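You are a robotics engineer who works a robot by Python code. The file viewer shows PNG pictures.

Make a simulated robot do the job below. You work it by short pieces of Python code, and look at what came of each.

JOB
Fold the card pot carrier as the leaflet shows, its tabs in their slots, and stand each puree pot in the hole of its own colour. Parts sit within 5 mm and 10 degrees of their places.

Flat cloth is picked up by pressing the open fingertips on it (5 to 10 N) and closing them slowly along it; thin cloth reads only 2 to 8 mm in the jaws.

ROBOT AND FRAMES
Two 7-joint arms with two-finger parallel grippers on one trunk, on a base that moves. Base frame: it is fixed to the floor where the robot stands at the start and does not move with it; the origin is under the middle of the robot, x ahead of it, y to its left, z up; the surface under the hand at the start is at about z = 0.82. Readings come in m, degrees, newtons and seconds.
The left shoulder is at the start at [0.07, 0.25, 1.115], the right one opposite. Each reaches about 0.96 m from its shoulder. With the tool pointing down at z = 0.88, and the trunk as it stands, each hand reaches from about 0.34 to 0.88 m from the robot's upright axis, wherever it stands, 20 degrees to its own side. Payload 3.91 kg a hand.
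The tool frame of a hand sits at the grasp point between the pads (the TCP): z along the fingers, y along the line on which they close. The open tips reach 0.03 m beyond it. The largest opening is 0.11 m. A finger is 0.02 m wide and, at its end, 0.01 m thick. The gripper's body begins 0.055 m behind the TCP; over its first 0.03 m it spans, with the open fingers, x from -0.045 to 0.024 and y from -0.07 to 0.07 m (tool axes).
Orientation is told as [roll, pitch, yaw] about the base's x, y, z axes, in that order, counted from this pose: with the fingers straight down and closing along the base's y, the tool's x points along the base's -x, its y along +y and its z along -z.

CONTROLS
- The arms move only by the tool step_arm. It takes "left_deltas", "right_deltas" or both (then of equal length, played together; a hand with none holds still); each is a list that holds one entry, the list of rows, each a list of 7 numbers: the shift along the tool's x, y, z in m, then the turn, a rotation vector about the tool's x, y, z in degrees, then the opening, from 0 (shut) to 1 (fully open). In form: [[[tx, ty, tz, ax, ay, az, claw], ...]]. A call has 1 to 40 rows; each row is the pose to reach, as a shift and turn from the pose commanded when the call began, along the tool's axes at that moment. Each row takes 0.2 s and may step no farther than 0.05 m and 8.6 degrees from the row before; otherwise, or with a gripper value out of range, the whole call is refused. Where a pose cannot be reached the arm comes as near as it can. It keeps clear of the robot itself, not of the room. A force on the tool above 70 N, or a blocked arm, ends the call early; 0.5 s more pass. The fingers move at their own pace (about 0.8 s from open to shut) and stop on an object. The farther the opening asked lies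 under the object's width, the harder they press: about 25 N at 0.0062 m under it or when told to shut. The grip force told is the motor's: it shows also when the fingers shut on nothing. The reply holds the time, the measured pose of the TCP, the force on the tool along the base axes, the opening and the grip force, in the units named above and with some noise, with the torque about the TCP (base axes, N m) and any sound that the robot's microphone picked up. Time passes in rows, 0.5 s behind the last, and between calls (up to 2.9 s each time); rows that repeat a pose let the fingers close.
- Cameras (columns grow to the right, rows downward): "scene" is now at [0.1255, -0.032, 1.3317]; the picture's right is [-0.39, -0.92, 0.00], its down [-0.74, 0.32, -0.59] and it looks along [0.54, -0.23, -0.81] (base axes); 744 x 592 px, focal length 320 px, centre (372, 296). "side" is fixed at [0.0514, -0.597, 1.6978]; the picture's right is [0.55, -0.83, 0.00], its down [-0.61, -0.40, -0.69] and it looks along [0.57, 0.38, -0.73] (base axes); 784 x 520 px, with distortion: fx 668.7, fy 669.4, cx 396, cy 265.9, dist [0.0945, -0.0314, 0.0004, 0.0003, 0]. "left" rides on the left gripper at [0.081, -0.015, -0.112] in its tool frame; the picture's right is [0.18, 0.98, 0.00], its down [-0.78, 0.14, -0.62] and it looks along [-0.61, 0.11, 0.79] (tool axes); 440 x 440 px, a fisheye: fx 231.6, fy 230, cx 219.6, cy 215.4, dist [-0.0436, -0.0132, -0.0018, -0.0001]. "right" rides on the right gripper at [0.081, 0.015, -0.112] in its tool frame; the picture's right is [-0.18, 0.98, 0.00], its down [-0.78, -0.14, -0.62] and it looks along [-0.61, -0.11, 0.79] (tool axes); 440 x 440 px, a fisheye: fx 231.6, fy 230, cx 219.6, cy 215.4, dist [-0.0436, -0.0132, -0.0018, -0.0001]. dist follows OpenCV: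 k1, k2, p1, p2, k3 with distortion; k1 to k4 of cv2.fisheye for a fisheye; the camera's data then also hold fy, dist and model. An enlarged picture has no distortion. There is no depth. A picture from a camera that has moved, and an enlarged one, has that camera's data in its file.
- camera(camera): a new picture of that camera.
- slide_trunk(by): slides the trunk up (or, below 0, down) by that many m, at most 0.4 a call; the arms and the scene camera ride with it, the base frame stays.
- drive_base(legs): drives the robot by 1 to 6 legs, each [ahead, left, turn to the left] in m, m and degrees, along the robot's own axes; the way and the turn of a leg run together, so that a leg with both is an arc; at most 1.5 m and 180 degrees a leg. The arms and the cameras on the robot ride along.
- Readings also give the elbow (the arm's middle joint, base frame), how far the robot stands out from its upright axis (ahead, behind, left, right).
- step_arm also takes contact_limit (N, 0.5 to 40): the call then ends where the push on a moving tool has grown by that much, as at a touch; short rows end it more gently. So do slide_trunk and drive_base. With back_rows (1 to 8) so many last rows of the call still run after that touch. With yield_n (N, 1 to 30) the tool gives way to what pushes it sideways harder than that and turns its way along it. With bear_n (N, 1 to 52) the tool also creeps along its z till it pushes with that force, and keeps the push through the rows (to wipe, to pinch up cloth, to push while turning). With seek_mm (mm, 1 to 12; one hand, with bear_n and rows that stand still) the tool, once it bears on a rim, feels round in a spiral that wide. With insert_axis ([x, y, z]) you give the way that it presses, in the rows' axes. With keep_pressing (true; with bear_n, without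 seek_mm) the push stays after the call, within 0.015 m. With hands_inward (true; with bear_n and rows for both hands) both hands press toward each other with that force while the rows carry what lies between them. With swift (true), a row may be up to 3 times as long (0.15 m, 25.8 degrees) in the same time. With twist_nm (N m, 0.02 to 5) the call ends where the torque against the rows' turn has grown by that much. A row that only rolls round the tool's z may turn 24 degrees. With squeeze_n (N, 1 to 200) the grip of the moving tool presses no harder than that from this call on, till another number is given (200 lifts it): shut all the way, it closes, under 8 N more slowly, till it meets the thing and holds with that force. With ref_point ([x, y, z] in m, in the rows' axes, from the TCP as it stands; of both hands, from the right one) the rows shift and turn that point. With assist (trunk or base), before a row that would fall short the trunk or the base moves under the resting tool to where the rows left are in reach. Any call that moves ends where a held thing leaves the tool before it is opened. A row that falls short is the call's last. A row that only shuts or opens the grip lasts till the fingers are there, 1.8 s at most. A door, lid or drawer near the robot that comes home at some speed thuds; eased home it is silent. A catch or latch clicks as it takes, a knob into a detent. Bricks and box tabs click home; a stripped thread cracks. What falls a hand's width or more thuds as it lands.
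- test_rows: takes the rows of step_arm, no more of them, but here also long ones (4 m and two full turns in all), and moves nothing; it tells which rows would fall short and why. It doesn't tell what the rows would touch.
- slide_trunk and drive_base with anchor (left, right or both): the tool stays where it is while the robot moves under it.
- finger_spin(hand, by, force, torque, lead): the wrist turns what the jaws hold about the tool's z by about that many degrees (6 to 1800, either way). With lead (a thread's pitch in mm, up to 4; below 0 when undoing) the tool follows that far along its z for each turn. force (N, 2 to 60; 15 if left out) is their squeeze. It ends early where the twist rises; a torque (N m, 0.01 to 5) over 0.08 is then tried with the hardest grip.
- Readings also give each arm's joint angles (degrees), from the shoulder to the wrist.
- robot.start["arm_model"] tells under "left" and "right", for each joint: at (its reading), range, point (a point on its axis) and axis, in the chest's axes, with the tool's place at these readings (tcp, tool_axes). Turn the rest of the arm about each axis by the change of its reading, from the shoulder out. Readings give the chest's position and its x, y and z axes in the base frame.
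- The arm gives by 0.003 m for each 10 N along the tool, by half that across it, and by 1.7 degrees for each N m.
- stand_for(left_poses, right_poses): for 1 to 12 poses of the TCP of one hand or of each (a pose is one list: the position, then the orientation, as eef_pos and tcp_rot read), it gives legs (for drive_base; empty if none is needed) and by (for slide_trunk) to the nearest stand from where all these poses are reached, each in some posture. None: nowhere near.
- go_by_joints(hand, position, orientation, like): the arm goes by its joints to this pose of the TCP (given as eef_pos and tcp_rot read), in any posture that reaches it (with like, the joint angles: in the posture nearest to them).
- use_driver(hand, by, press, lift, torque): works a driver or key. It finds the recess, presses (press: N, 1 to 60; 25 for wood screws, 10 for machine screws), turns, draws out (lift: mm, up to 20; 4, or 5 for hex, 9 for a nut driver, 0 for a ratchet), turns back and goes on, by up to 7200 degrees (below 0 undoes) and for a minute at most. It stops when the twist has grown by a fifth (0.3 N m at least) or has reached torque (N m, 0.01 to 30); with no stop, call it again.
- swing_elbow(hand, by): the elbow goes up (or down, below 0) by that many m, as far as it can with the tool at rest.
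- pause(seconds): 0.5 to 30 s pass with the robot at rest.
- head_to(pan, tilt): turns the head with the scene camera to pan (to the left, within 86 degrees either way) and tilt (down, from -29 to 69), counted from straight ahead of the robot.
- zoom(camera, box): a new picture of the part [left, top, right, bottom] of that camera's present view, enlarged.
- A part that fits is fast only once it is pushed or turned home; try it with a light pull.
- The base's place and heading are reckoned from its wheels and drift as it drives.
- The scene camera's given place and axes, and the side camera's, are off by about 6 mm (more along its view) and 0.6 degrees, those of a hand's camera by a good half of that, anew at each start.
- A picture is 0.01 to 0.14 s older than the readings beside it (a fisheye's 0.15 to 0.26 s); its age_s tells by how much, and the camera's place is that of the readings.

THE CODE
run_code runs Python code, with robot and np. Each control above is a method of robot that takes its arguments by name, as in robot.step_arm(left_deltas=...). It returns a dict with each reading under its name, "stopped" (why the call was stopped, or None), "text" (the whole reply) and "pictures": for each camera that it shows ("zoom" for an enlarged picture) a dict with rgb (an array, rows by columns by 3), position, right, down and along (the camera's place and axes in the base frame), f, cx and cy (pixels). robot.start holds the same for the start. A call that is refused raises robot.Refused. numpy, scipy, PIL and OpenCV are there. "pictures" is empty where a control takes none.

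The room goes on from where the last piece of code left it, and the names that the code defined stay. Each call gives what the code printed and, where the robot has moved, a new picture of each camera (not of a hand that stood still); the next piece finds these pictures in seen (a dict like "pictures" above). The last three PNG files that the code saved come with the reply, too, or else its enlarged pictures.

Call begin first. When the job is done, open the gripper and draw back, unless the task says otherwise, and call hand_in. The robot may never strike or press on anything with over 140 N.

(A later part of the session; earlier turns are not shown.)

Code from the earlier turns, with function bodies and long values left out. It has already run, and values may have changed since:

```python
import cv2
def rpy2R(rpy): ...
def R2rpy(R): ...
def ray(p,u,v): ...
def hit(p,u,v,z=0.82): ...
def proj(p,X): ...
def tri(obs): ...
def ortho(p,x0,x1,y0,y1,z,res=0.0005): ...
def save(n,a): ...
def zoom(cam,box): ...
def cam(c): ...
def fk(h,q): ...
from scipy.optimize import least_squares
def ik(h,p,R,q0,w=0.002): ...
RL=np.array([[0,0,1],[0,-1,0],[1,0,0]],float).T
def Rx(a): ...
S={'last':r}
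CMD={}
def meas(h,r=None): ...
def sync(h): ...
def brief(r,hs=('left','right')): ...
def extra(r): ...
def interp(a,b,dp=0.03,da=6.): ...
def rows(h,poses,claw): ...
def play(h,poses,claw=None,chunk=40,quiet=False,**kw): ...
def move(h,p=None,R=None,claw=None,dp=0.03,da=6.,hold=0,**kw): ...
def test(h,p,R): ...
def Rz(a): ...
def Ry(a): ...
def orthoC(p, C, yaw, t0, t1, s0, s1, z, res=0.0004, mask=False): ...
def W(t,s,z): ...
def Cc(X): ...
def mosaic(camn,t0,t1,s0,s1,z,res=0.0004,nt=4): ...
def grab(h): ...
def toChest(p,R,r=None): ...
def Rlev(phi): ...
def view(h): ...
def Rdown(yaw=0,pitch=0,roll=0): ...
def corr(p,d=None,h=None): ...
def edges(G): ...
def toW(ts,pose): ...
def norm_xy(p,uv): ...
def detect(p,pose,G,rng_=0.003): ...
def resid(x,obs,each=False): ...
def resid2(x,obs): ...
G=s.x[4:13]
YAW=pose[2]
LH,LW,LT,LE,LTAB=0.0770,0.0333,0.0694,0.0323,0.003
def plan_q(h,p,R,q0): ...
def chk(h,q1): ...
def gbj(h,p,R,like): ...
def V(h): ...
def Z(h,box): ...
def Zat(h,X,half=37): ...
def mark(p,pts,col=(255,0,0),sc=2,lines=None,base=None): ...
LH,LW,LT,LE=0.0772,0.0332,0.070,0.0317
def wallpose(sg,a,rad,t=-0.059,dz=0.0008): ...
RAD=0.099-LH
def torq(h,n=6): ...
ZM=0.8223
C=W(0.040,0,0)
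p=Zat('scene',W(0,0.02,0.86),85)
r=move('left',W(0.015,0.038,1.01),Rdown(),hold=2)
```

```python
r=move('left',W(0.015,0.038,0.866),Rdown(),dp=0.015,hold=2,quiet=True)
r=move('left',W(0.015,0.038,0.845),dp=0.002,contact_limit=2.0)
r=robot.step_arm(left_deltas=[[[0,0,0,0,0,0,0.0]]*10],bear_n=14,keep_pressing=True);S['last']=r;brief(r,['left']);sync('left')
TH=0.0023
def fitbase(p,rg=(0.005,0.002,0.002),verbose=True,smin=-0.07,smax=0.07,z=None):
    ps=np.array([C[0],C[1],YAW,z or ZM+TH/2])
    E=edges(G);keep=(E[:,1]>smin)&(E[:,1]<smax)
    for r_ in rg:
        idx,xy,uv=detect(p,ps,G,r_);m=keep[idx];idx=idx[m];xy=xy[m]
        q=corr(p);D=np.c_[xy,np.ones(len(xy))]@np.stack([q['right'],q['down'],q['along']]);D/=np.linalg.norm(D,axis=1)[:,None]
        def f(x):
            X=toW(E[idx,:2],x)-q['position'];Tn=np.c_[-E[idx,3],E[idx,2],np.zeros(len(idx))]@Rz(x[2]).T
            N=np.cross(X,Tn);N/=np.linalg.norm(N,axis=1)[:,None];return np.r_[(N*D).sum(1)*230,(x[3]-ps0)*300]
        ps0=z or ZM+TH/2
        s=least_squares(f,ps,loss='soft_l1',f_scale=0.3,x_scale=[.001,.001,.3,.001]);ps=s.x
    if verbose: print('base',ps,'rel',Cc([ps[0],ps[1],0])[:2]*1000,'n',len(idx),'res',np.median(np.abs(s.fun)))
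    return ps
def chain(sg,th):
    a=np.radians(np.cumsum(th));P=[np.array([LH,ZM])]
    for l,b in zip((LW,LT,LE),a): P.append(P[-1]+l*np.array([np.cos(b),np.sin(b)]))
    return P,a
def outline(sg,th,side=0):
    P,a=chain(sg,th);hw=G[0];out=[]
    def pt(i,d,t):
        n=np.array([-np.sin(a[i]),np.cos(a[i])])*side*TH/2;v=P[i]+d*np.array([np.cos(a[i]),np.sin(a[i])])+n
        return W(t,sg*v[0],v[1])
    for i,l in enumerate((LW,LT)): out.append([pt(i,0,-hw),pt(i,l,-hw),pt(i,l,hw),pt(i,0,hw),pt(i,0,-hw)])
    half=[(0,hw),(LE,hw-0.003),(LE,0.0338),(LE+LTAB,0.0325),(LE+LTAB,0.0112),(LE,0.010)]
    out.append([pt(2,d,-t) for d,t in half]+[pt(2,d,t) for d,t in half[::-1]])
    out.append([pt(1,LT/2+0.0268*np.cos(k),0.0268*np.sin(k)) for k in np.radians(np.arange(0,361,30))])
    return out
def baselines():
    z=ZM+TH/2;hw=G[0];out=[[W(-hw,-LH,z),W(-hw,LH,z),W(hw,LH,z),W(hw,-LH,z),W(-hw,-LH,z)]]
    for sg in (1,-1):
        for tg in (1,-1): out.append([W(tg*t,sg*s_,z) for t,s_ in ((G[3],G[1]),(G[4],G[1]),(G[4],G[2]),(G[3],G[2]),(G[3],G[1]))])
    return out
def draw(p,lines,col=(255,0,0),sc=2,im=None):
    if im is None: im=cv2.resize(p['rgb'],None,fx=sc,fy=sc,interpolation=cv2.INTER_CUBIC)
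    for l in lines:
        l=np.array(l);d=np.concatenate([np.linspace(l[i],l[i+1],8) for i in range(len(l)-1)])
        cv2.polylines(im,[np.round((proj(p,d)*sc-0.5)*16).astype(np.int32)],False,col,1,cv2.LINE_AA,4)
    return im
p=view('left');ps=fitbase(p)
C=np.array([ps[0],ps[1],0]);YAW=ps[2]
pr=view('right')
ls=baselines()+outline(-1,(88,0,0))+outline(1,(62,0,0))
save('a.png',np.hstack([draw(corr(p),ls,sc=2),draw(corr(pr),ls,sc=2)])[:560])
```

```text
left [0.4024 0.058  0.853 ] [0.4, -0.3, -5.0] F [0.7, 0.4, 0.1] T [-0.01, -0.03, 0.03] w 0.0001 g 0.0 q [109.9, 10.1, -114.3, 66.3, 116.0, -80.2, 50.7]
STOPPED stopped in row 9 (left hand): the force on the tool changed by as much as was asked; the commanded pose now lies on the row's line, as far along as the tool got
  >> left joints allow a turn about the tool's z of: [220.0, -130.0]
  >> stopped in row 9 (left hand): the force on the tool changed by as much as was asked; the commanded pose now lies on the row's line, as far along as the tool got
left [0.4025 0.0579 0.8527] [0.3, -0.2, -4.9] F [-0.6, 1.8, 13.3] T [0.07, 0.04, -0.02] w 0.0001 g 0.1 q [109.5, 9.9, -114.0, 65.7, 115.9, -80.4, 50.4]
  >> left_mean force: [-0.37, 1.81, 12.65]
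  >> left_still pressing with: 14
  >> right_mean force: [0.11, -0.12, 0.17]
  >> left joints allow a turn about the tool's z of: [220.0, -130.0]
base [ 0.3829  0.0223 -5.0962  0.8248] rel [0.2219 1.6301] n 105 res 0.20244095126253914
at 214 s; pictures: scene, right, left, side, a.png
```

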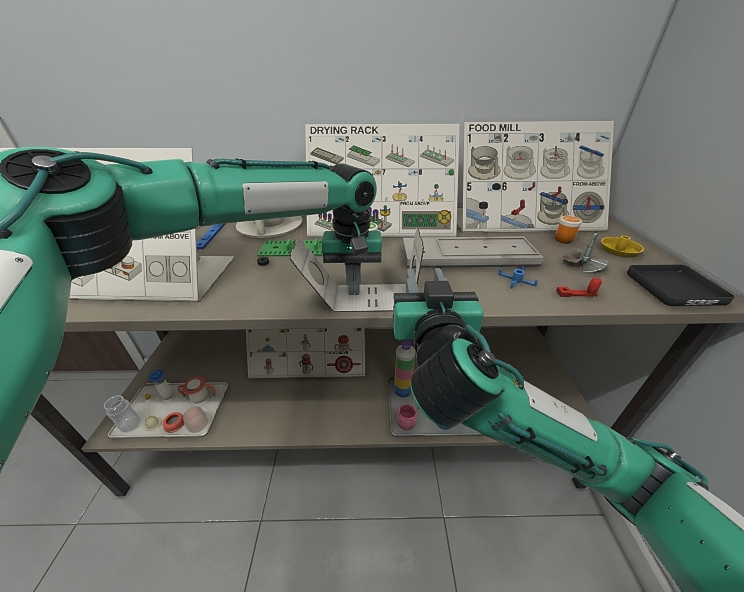

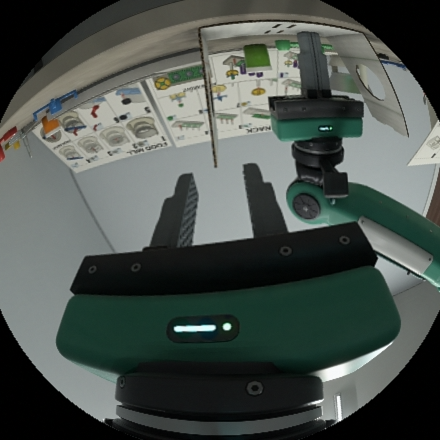

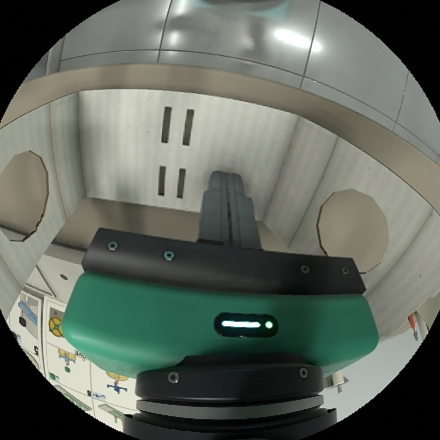

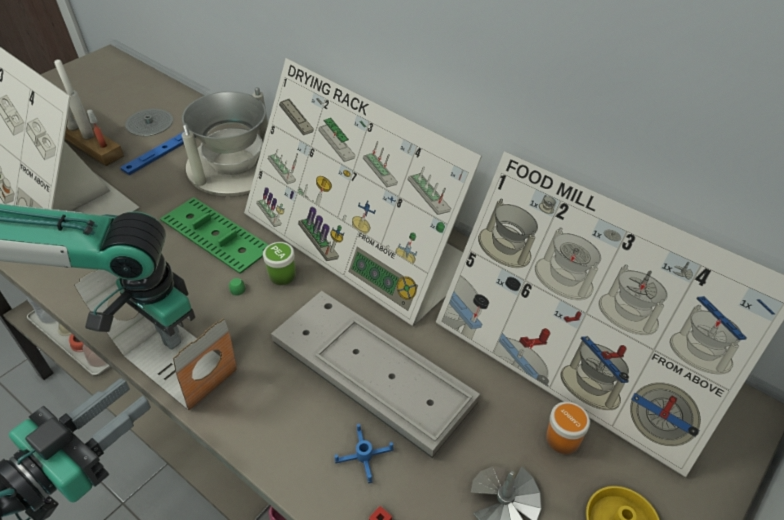

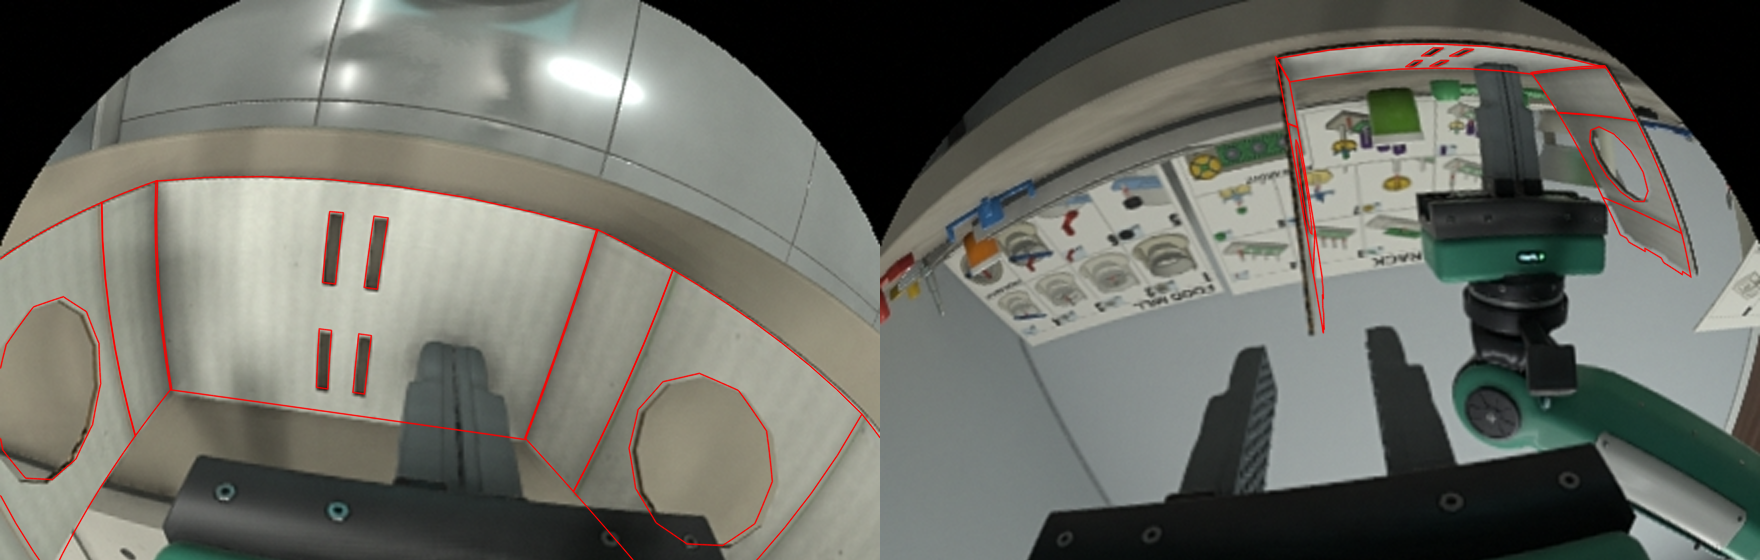

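```python
DG=0.0195;TG=-0.055
def endpose(sg,th,t=None,ds=0,dz=0,d=None,flip=0):
    P,a=chain(sg,th);v=P[2]+(DG if d is None else d)*np.array([np.cos(a[2]),np.sin(a[2])])
    return (W(TG if t is None else t,sg*v[0]+ds,v[1]+dz),Rlev(sg*(sum(th)-270)+flip))
def thpath(way,step=3.0):
    out=[]
    for a,b in zip(way[:-1],way[1:]):
        a=np.array(a,float);b=np.array(b,float);n=int(np.ceil(max(np.abs(b-a).max(),abs(b.sum()-a.sum()))/step))
        out+=[a+(b-a)*k/n for k in range(1,n+1)]
    return out
way=[(85.5,0,0),(85,4,8),(70.5,25,25),(61,38,60),(60,40,90),(60,55,118),(58,95,95),(56,115,64),(66,95,85),(88,80,92)]
mn=[]
for th in thpath(way):
    P,a=chain(-1,th);e=np.array([np.cos(a[2]),np.sin(a[2])]);n=np.array([-e[1],e[0]])
    pts=np.array([P[2]+e*d for d in np.linspace(0,LE+LTAB,8)])-[0,ZM]
    dbody=np.min(np.hypot(np.maximum(pts[:,0]-0.034,0),np.maximum(0.085-pts[:,1],0)))
    fz=min((P[2]+e*(DG+0.01)+n*s_*0.0115)[1] for s_ in (1,-1))-ZM
    mn.append((dbody,pts[:,0].min(),pts[:,1].min(),fz))
print(np.array(mn).min(0)*1000)
r=move('right',*endpose(-1,way[0],t=-0.095),claw=0.25,hold=3)
pr=view('right')
save('a.png',draw(corr(pr),baselines()+outline(-1,way[0]),sc=2))
t=robot.test_rows(right_deltas=[rows('right',[endpose(-1,th) for th in thpath(way,8.5)][:40],0.25)]);print(t['text'])
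```

```text
[10.4834  3.8627 10.0499  7.7133]
right [ 0.2802 -0.0559  0.9435] [85.8, -85.7, -90.7] F [0.5, 0.2, 0.2] T [-0.03, 0.04, 0.03] w 0.0272 g 0.0 q [47.5, 22.5, -50.2, 129.5, -19.1, -85.5, 56.7]
  >> left_mean force: [-0.5, 1.87, 13.44]
  >> left_still pressing with: 14
  >> right_mean force: [0.06, 0.17, 0.15]
  >> right joints allow a turn about the tool's z of: [110.0, -320.0]
every row is in reach
at 217 s; pictures: scene, right, side, a.png
```

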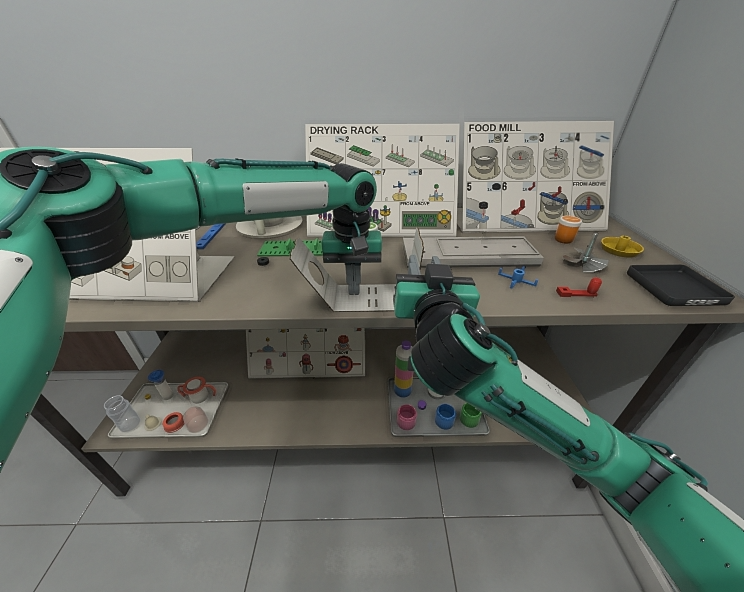

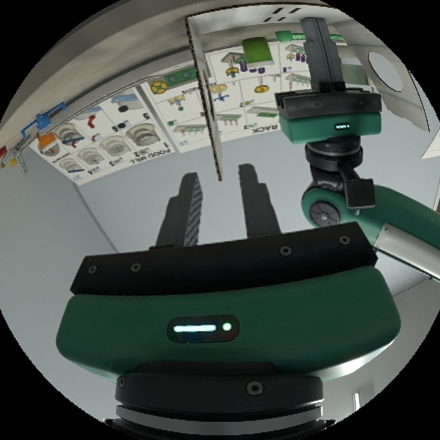

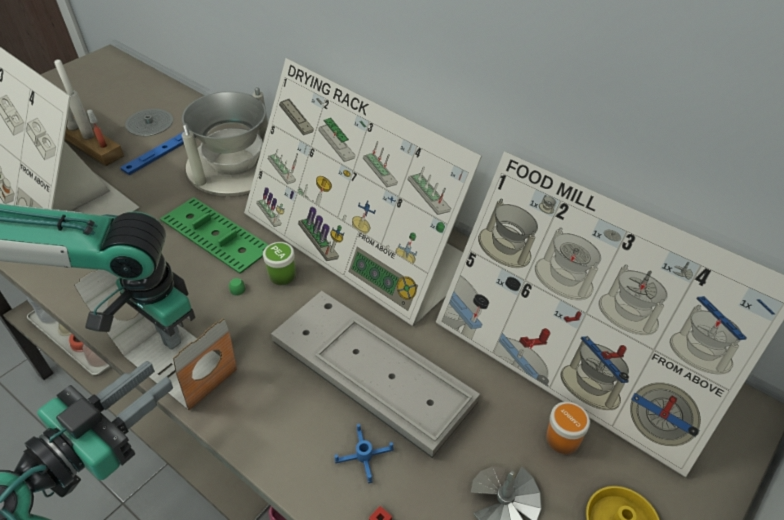

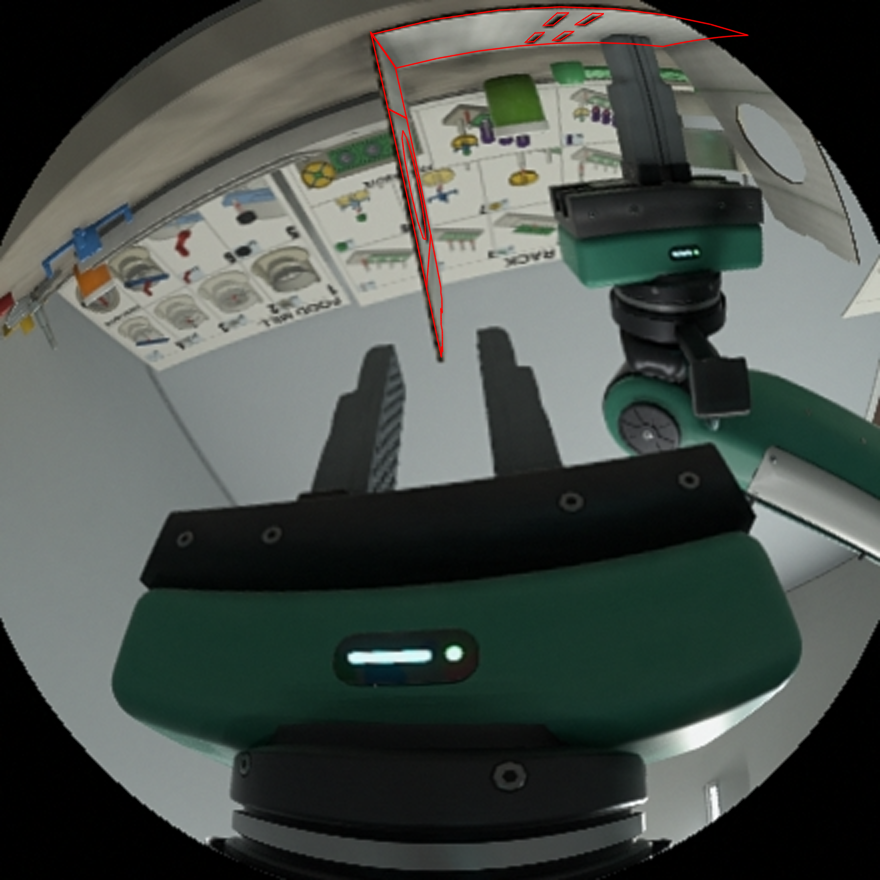

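```python
TG=-0.057
r=move('right',*endpose(-1,way[0]),dp=0.005,contact_limit=3,hold=1)
assert not r['stopped']
r=move('right',claw=0.0,hold=6,squeeze_n=12)
assert r['right_width']>0.0015
print(Cc(meas('right')[0]),Cc(CMD['right'][0]))
def run(h,sg,way,step=2.5,lim=8,**k):
    r=play(h,[endpose(sg,th,**k) for th in thpath(way,step)+[way[-1]]*3],contact_limit=lim)
    print('err',(Cc(meas(h)[0])-Cc(endpose(sg,way[-1],**k)[0]))*1000)
    return r
r=run('right',-1,way[0:3],step=2)
pr=view('right');pl=view('left');ls=baselines()+outline(-1,way[2])
save('a.png',np.hstack([draw(corr(pl),ls,sc=2),draw(corr(pr),ls,sc=2)])[:560])
```

```text
right [ 0.3179 -0.0584  0.9447] [86.1, -85.7, -90.9] F [-0.1, 0.0, -0.1] T [0.01, 0.02, -0.02] w 0.0272 g 0.1 q [48.9, 22.3, -49.3, 123.4, -17.8, -80.5, 57.7]
  >> left_still pressing with: 14
  >> right joints allow a turn about the tool's z of: [110.0, -320.0]
right [ 0.3192 -0.0575  0.9453] [85.0, -85.5, -89.9] F [1.7, -0.3, 2.1] T [-0.01, 0.01, -0.04] w 0.0023 g 13.0 q [49.4, 22.4, -49.7, 123.4, -17.6, -80.9, 58.1]
  >> left_mean force: [-0.59, 1.58, 13.7]
  >> left_still pressing with: 14
  >> right_mean force: [0.53, -0.14, 0.72]
  >> right joints allow a turn about the tool's z of: [110.0, -320.0]
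[-0.0564 -0.0851  0.9453] [-0.057  -0.0868  0.9446]
right [ 0.3205 -0.0435  0.9415] [-89.8, -59.5, 84.8] F [0.3, 0.0, 5.1] T [0.02, -0.01, -0.11] w 0.0023 g 13.6 q [59.3, 26.3, -61.5, 122.3, -15.3, -84.8, 34.3]
  >> left_mean force: [-0.12, -0.26, 14.17]
  >> left_still pressing with: 14
  >> right_mean force: [0.04, 0.81, 5.65]
  >> right joints allow a turn about the tool's z of: [140.0, -290.0]
err [0.6605 0.5979 1.4248]
at 228 s; pictures: scene, right, side, a.png
```

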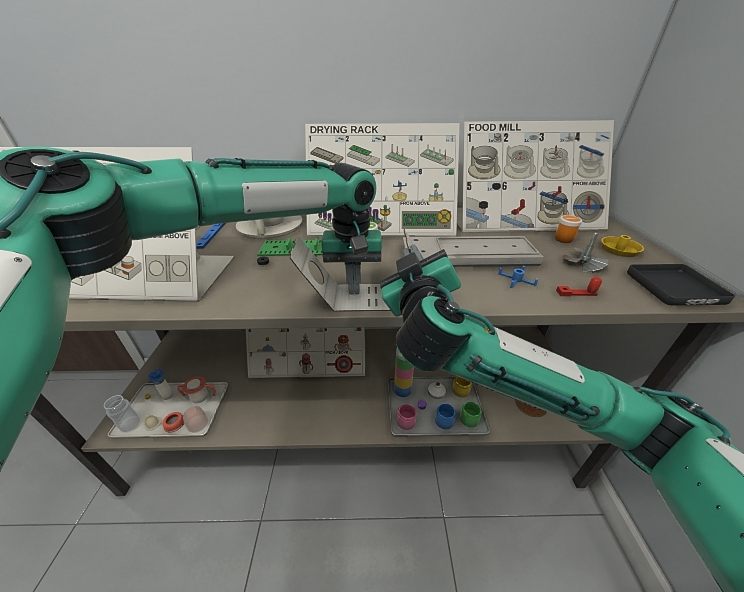

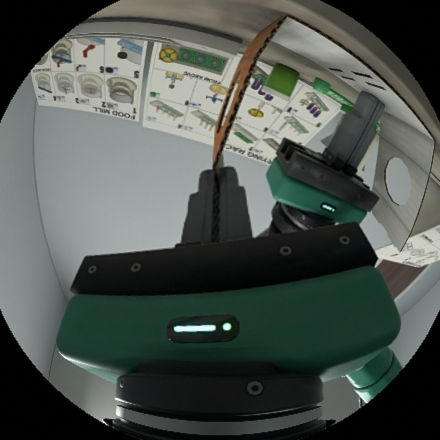

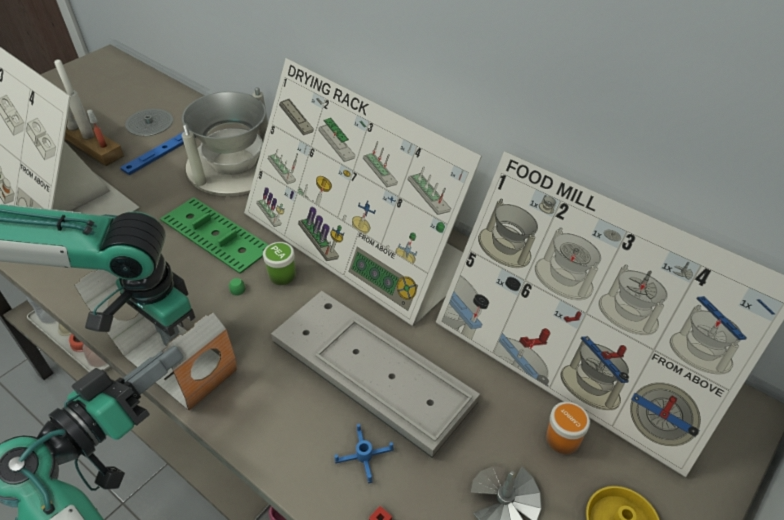

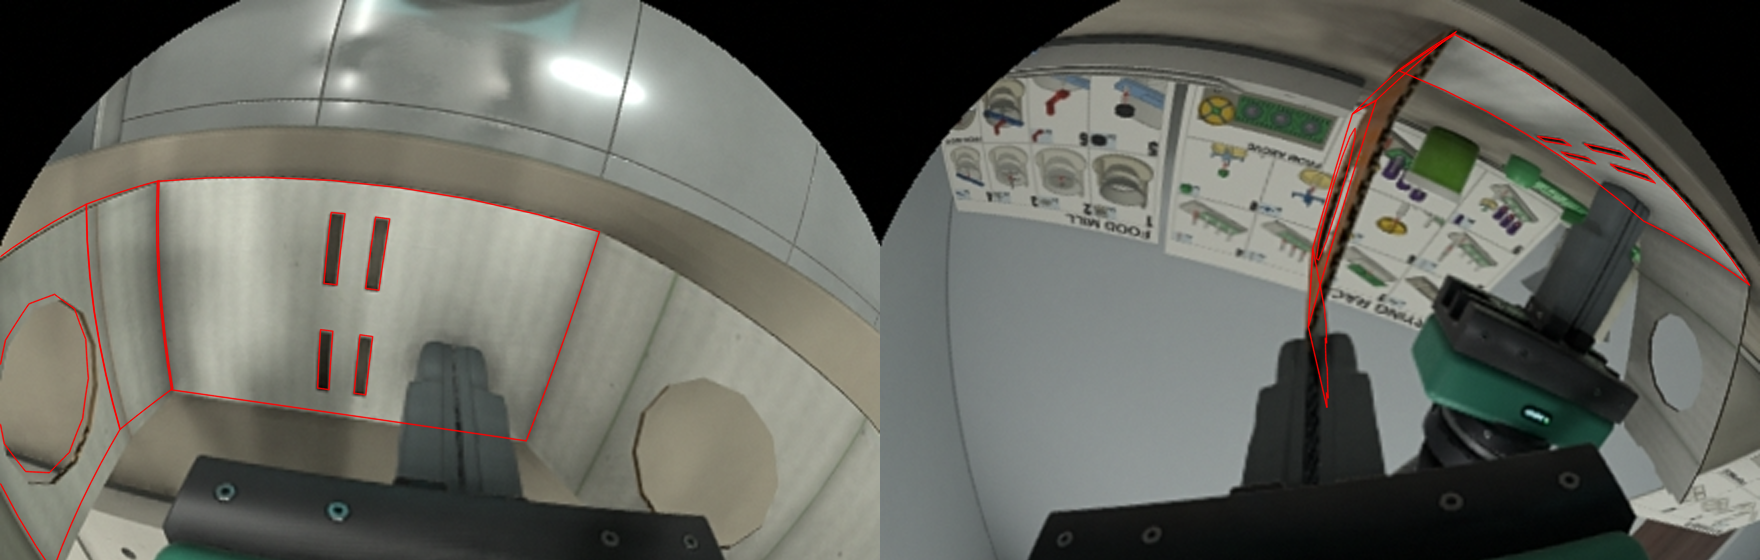

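```python
def look(sg,th,name='a.png'):
    pr=view('right');pl=view('left');ls=baselines()+outline(sg,th)
    save(name,np.hstack([draw(corr(pl),ls,sc=2),draw(corr(pr),ls,sc=2)])[:560]);return pl,pr
r=run('right',-1,[way[2],(64,38,58)],step=2,lim=6)
pl,pr=look(-1,(64,38,58))
```

```text
right [ 0.3212 -0.0305  0.9303] [-90.3, -20.0, 85.1] F [0.6, 0.0, 7.3] T [-0.03, -0.12, 0.01] w 0.0024 g 13.6 q [68.9, 28.5, -74.3, 121.1, -13.2, -87.7, 6.2]
  >> left_mean force: [-0.2, -0.5, 14.5]
  >> left_still pressing with: 14
  >> right_mean force: [0.2, 0.66, 6.67]
  >> right joints allow a turn about the tool's z of: [180.0, -250.0]
err [0.203  0.8086 3.0203]
at 234 s; pictures: scene, right, side, a.png
```

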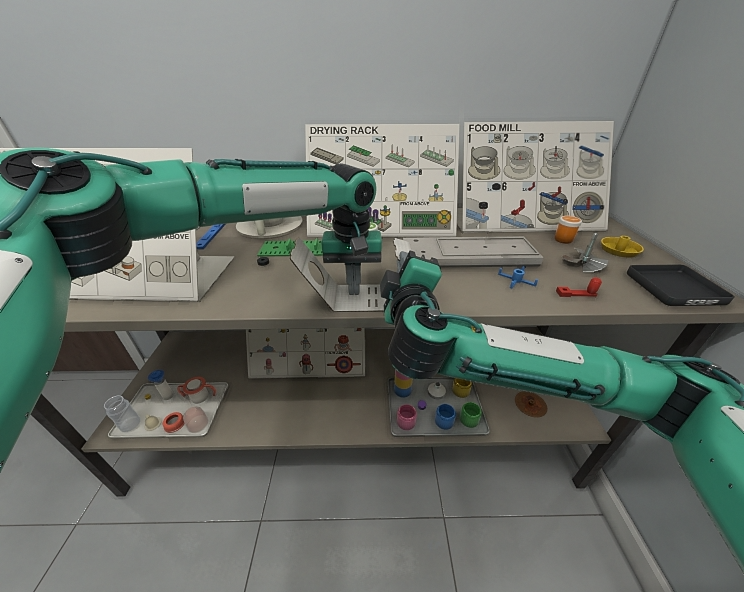

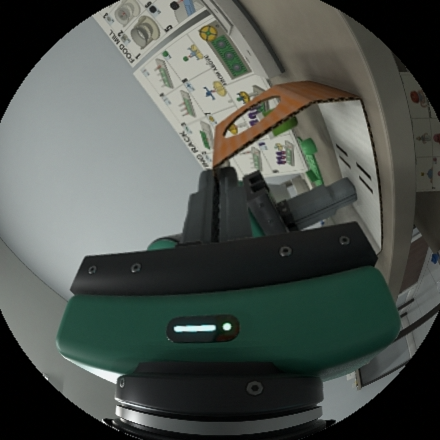

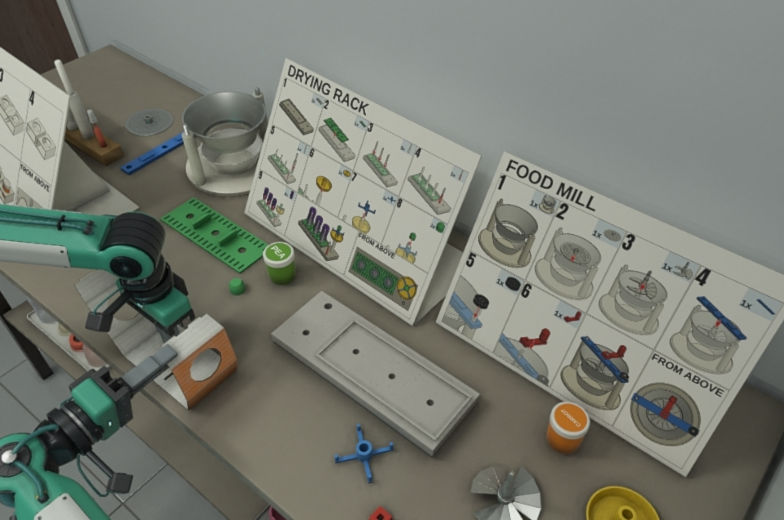

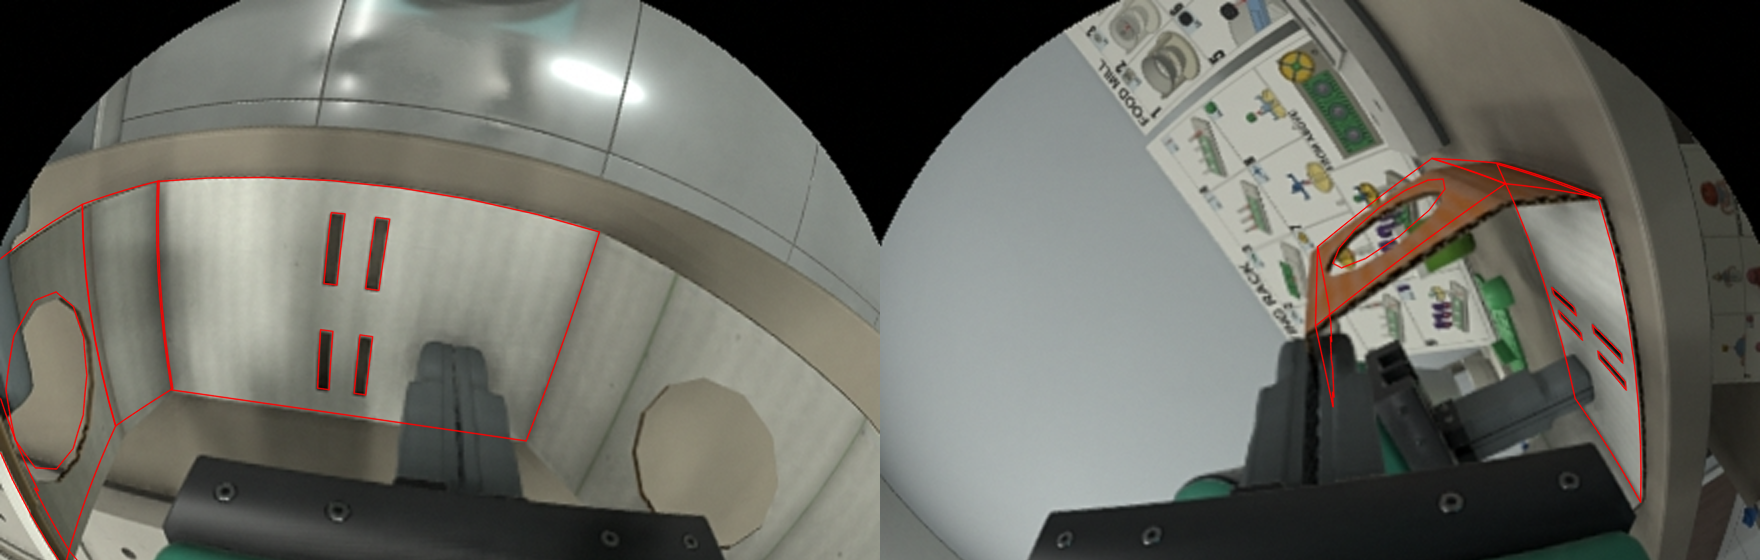

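```python
r=run('right',-1,[(64,38,58),(60,44,88),(60,58,117)],step=2,lim=6)
pl,pr=look(-1,(60,58,117))
```

```text
>> left_mean force: [-0.74, -0.61, 14.43]
  >> left_still pressing with: 14
  >> right_mean force: [2.32, 1.84, 2.85]
  >> right joints allow a turn about the tool's z of: [260.0, -170.0]
right [ 0.3213 -0.0214  0.8966] [-90.1, 55.2, 84.9] F [1.7, 1.6, 2.9] T [0.0, -0.06, -0.03] w 0.0023 g 12.7 q [87.1, 28.1, -100.3, 119.5, -8.0, -91.5, -46.3]
  >> left_mean force: [-0.61, -0.61, 14.87]
  >> left_still pressing with: 14
  >> right_mean force: [2.07, 1.51, 2.38]
  >> right joints allow a turn about the tool's z of: [260.0, -170.0]
err [-0.5057  0.7576 -0.2849]
at 245 s; pictures: scene, right, side, a.png
```

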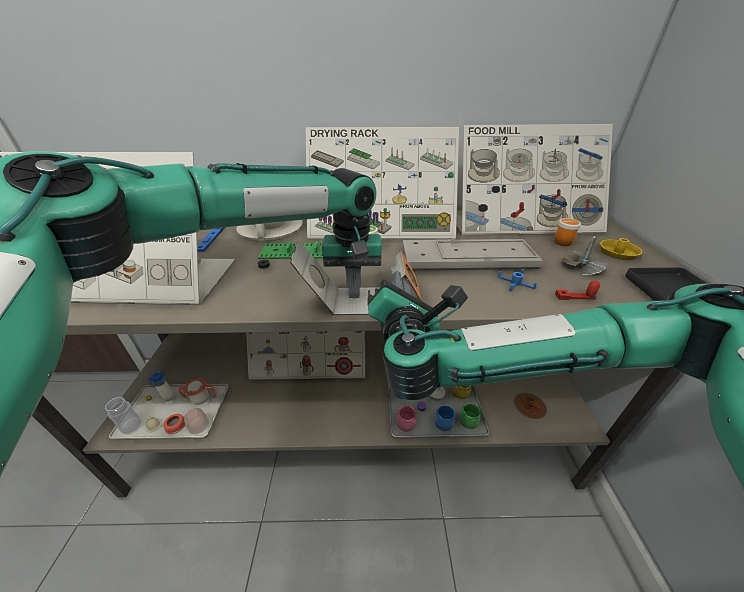

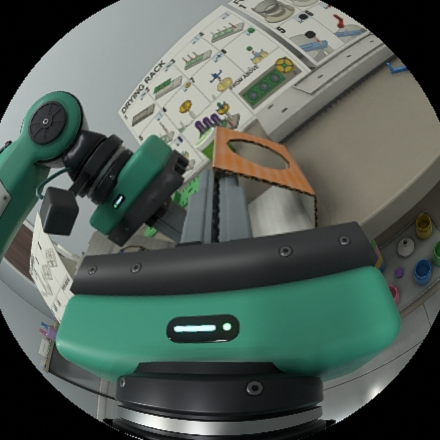

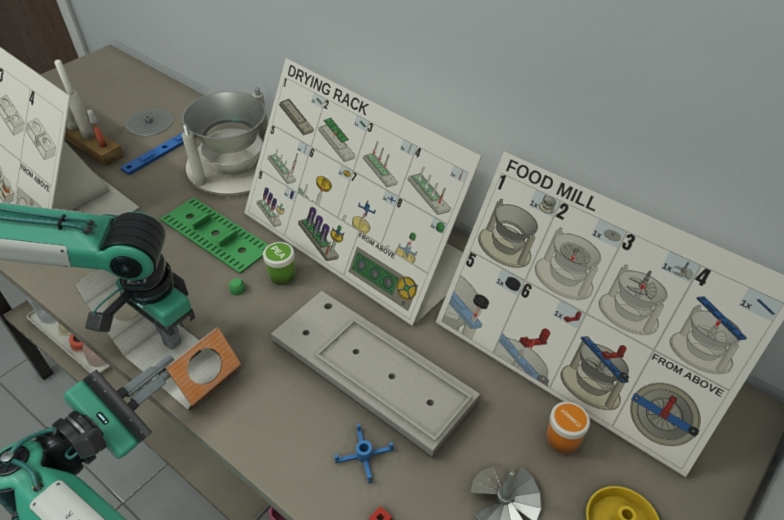

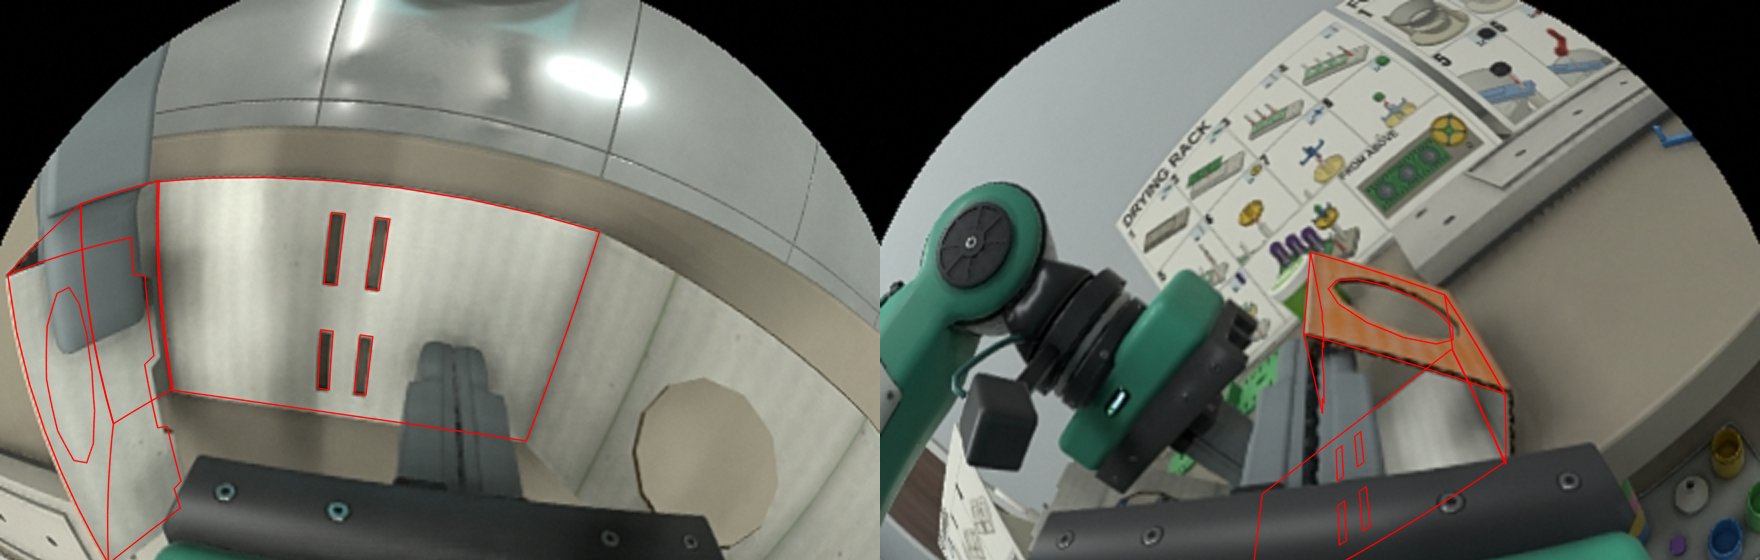

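```python
r=run('right',-1,[(60,58,117),(58,95,95),(56,115,64)],step=2,lim=6)
pl,pr=look(-1,(56,115,64),'b.png')
if not r['stopped']:
    r=run('right',-1,[(56,115,64),(66,95,85),(88,84,95)],step=2,lim=6)
    pl,pr=look(-1,(88,84,95))
```

```text
right [0.3237 0.0121 0.8453] [-89.9, 55.5, 85.1] F [2.6, 1.1, 1.1] T [-0.06, 0.0, 0.05] w 0.0024 g 13.2 q [81.6, 22.2, -103.1, 114.0, -13.4, -93.3, -43.9]
  >> left_mean force: [-0.97, -0.75, 14.79]
  >> left_still pressing with: 14
  >> right_mean force: [2.38, 1.68, 1.42]
  >> right joints allow a turn about the tool's z of: [270.0, -180.0]
err [-1.091   0.0284  0.499 ]
right [0.3246 0.0193 0.8455] [-86.6, 86.8, 88.4] F [0.9, -0.4, 0.1] T [0.04, 0.01, -0.02] w 0.0023 g 12.7 q [89.0, 18.6, -111.8, 113.0, -8.0, -95.3, -66.9]
  >> left_mean force: [-0.49, -0.61, 13.36]
  >> left_still pressing with: 14
  >> right_mean force: [1.63, -0.46, -0.05]
  >> right joints allow a turn about the tool's z of: [290.0, -140.0]
err [-0.8341 -0.143  -0.2486]
at 261 s; pictures: scene, right, side, b.png, a.png
```

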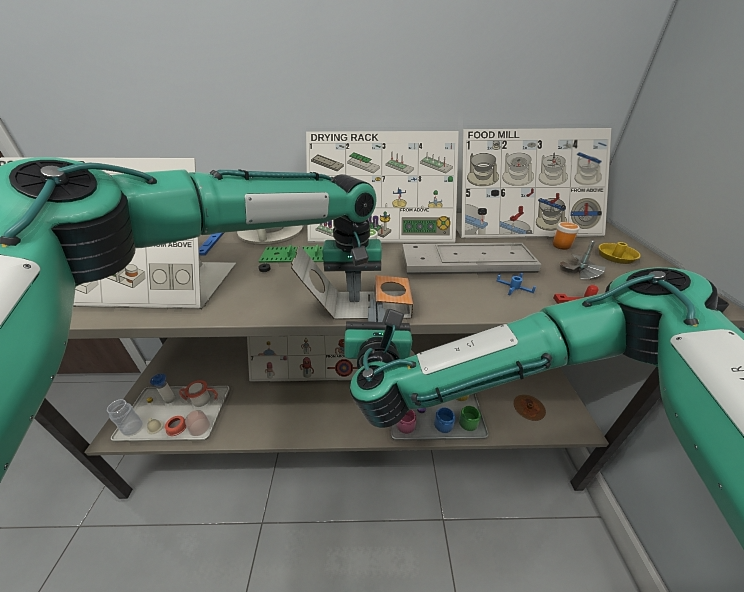

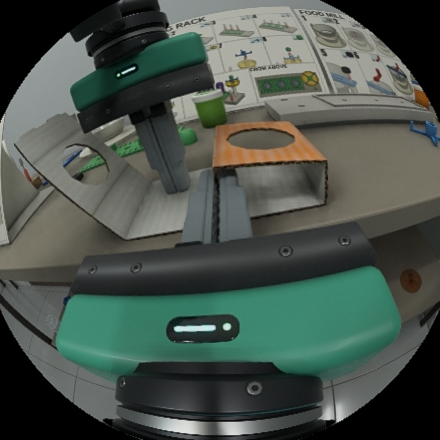

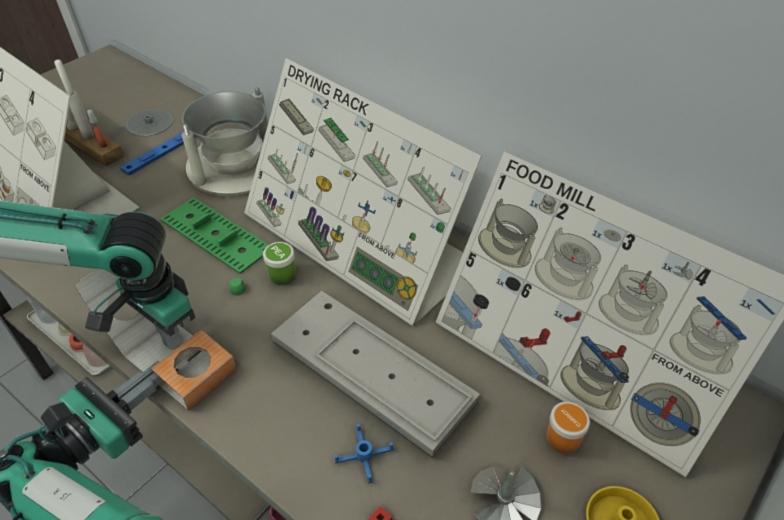

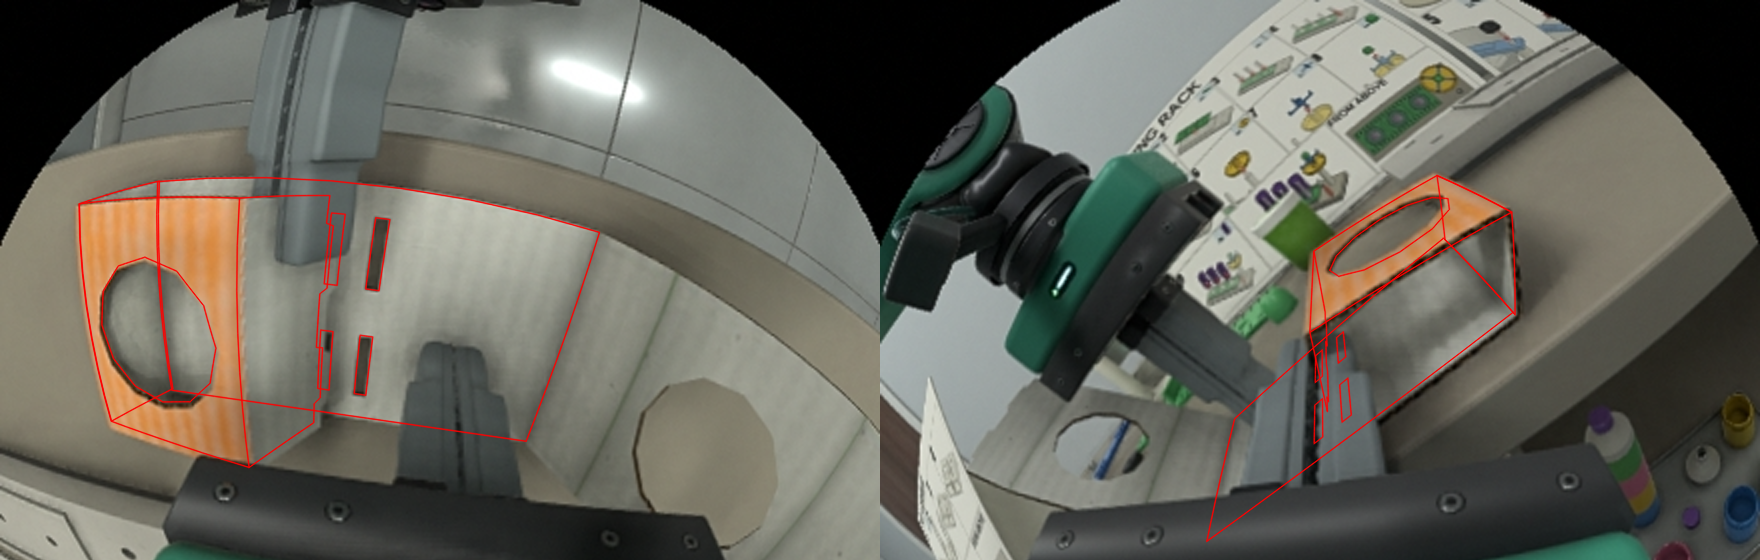

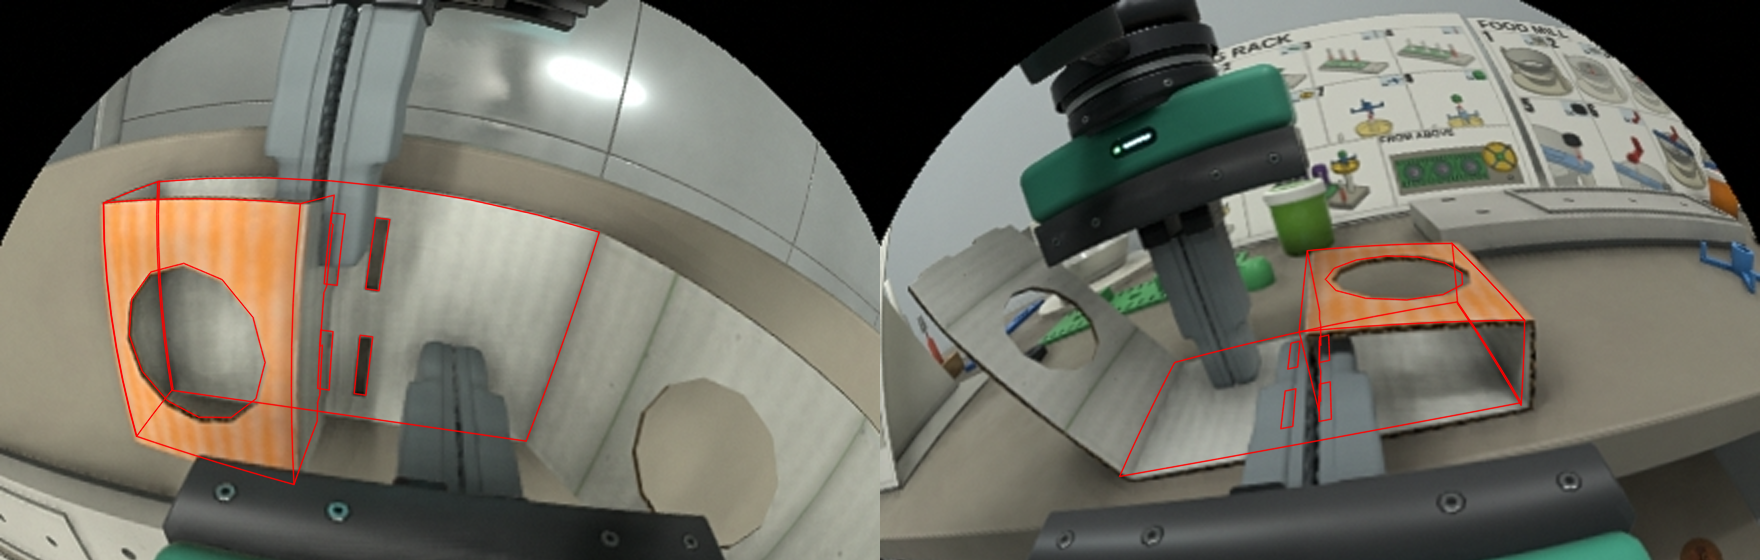

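```python
def tabpose(sg,h,ds=0,dt=0,tilt=0,flip=0):
    # tab tip at height h over the base's top face, over the slot's middle
    a=np.radians(270+tilt);tip=np.array([0.00726,ZM+TH/2+h]);v=tip-(LE+LTAB-DG)*np.array([np.cos(a),np.sin(a)])
    return (W(TG+dt,sg*v[0]+ds,v[1]),Rlev(sg*tilt+flip))
def angles(sg,pos,R,flip=0):
    c=Cc(pos);M=Rz(YAW).T@R@RL.T;phi=270+sg*((np.degrees(np.arctan2(M[2,1],M[1,1]))-flip+180)%360-180)
    h3=np.array([sg*c[1],c[2]])-DG*np.array([np.cos(np.radians(phi)),np.sin(np.radians(phi))])-[LH,ZM]
    t2=np.arccos((h3@h3-LW**2-LT**2)/(2*LW*LT));t1=np.arctan2(h3[1],h3[0])-np.arctan2(LT*np.sin(t2),LW+LT*np.cos(t2))
    t1,t2=np.degrees([t1,t2]);return np.array([t1,t2,phi-t1-t2])
r=move('right',*tabpose(-1,0.003,dt=0.0005),dp=0.002,da=1,contact_limit=4,hold=3)
def close(sg,h='right',o='left',name='a.png',flip=0):
    view(o);th=angles(sg,*meas(h),flip);print('th',th,'tcp',Cc(meas(h)[0]))
    p=Zat(o,W(0.01,sg*0.007,ZM+0.005),40);ls=baselines()+outline(sg,th,-1)
    save(name,np.hstack([cv2.resize(p['rgb'],None,fx=2,fy=2,interpolation=cv2.INTER_CUBIC),draw(p,ls)]));return p
p=close(-1)
```

```text
right [0.3251 0.0196 0.8396] [-20.4, 89.8, 154.4] F [-1.4, -0.6, -0.1] T [0.02, 0.0, -0.02] w 0.0023 g 13.3 q [89.4, 18.1, -112.9, 112.6, -7.7, -95.5, -68.9]
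  >> left_mean force: [-0.08, -0.45, 15.05]
  >> left_still pressing with: 14
  >> right_mean force: [-1.02, -0.53, 0.25]
  >> right joints allow a turn about the tool's z of: [300.0, -140.0]
th [89.2079 87.9235 92.7888] tcp [-0.0574 -0.0077  0.8395]
at 263 s; pictures: scene, right, side, a.png
```

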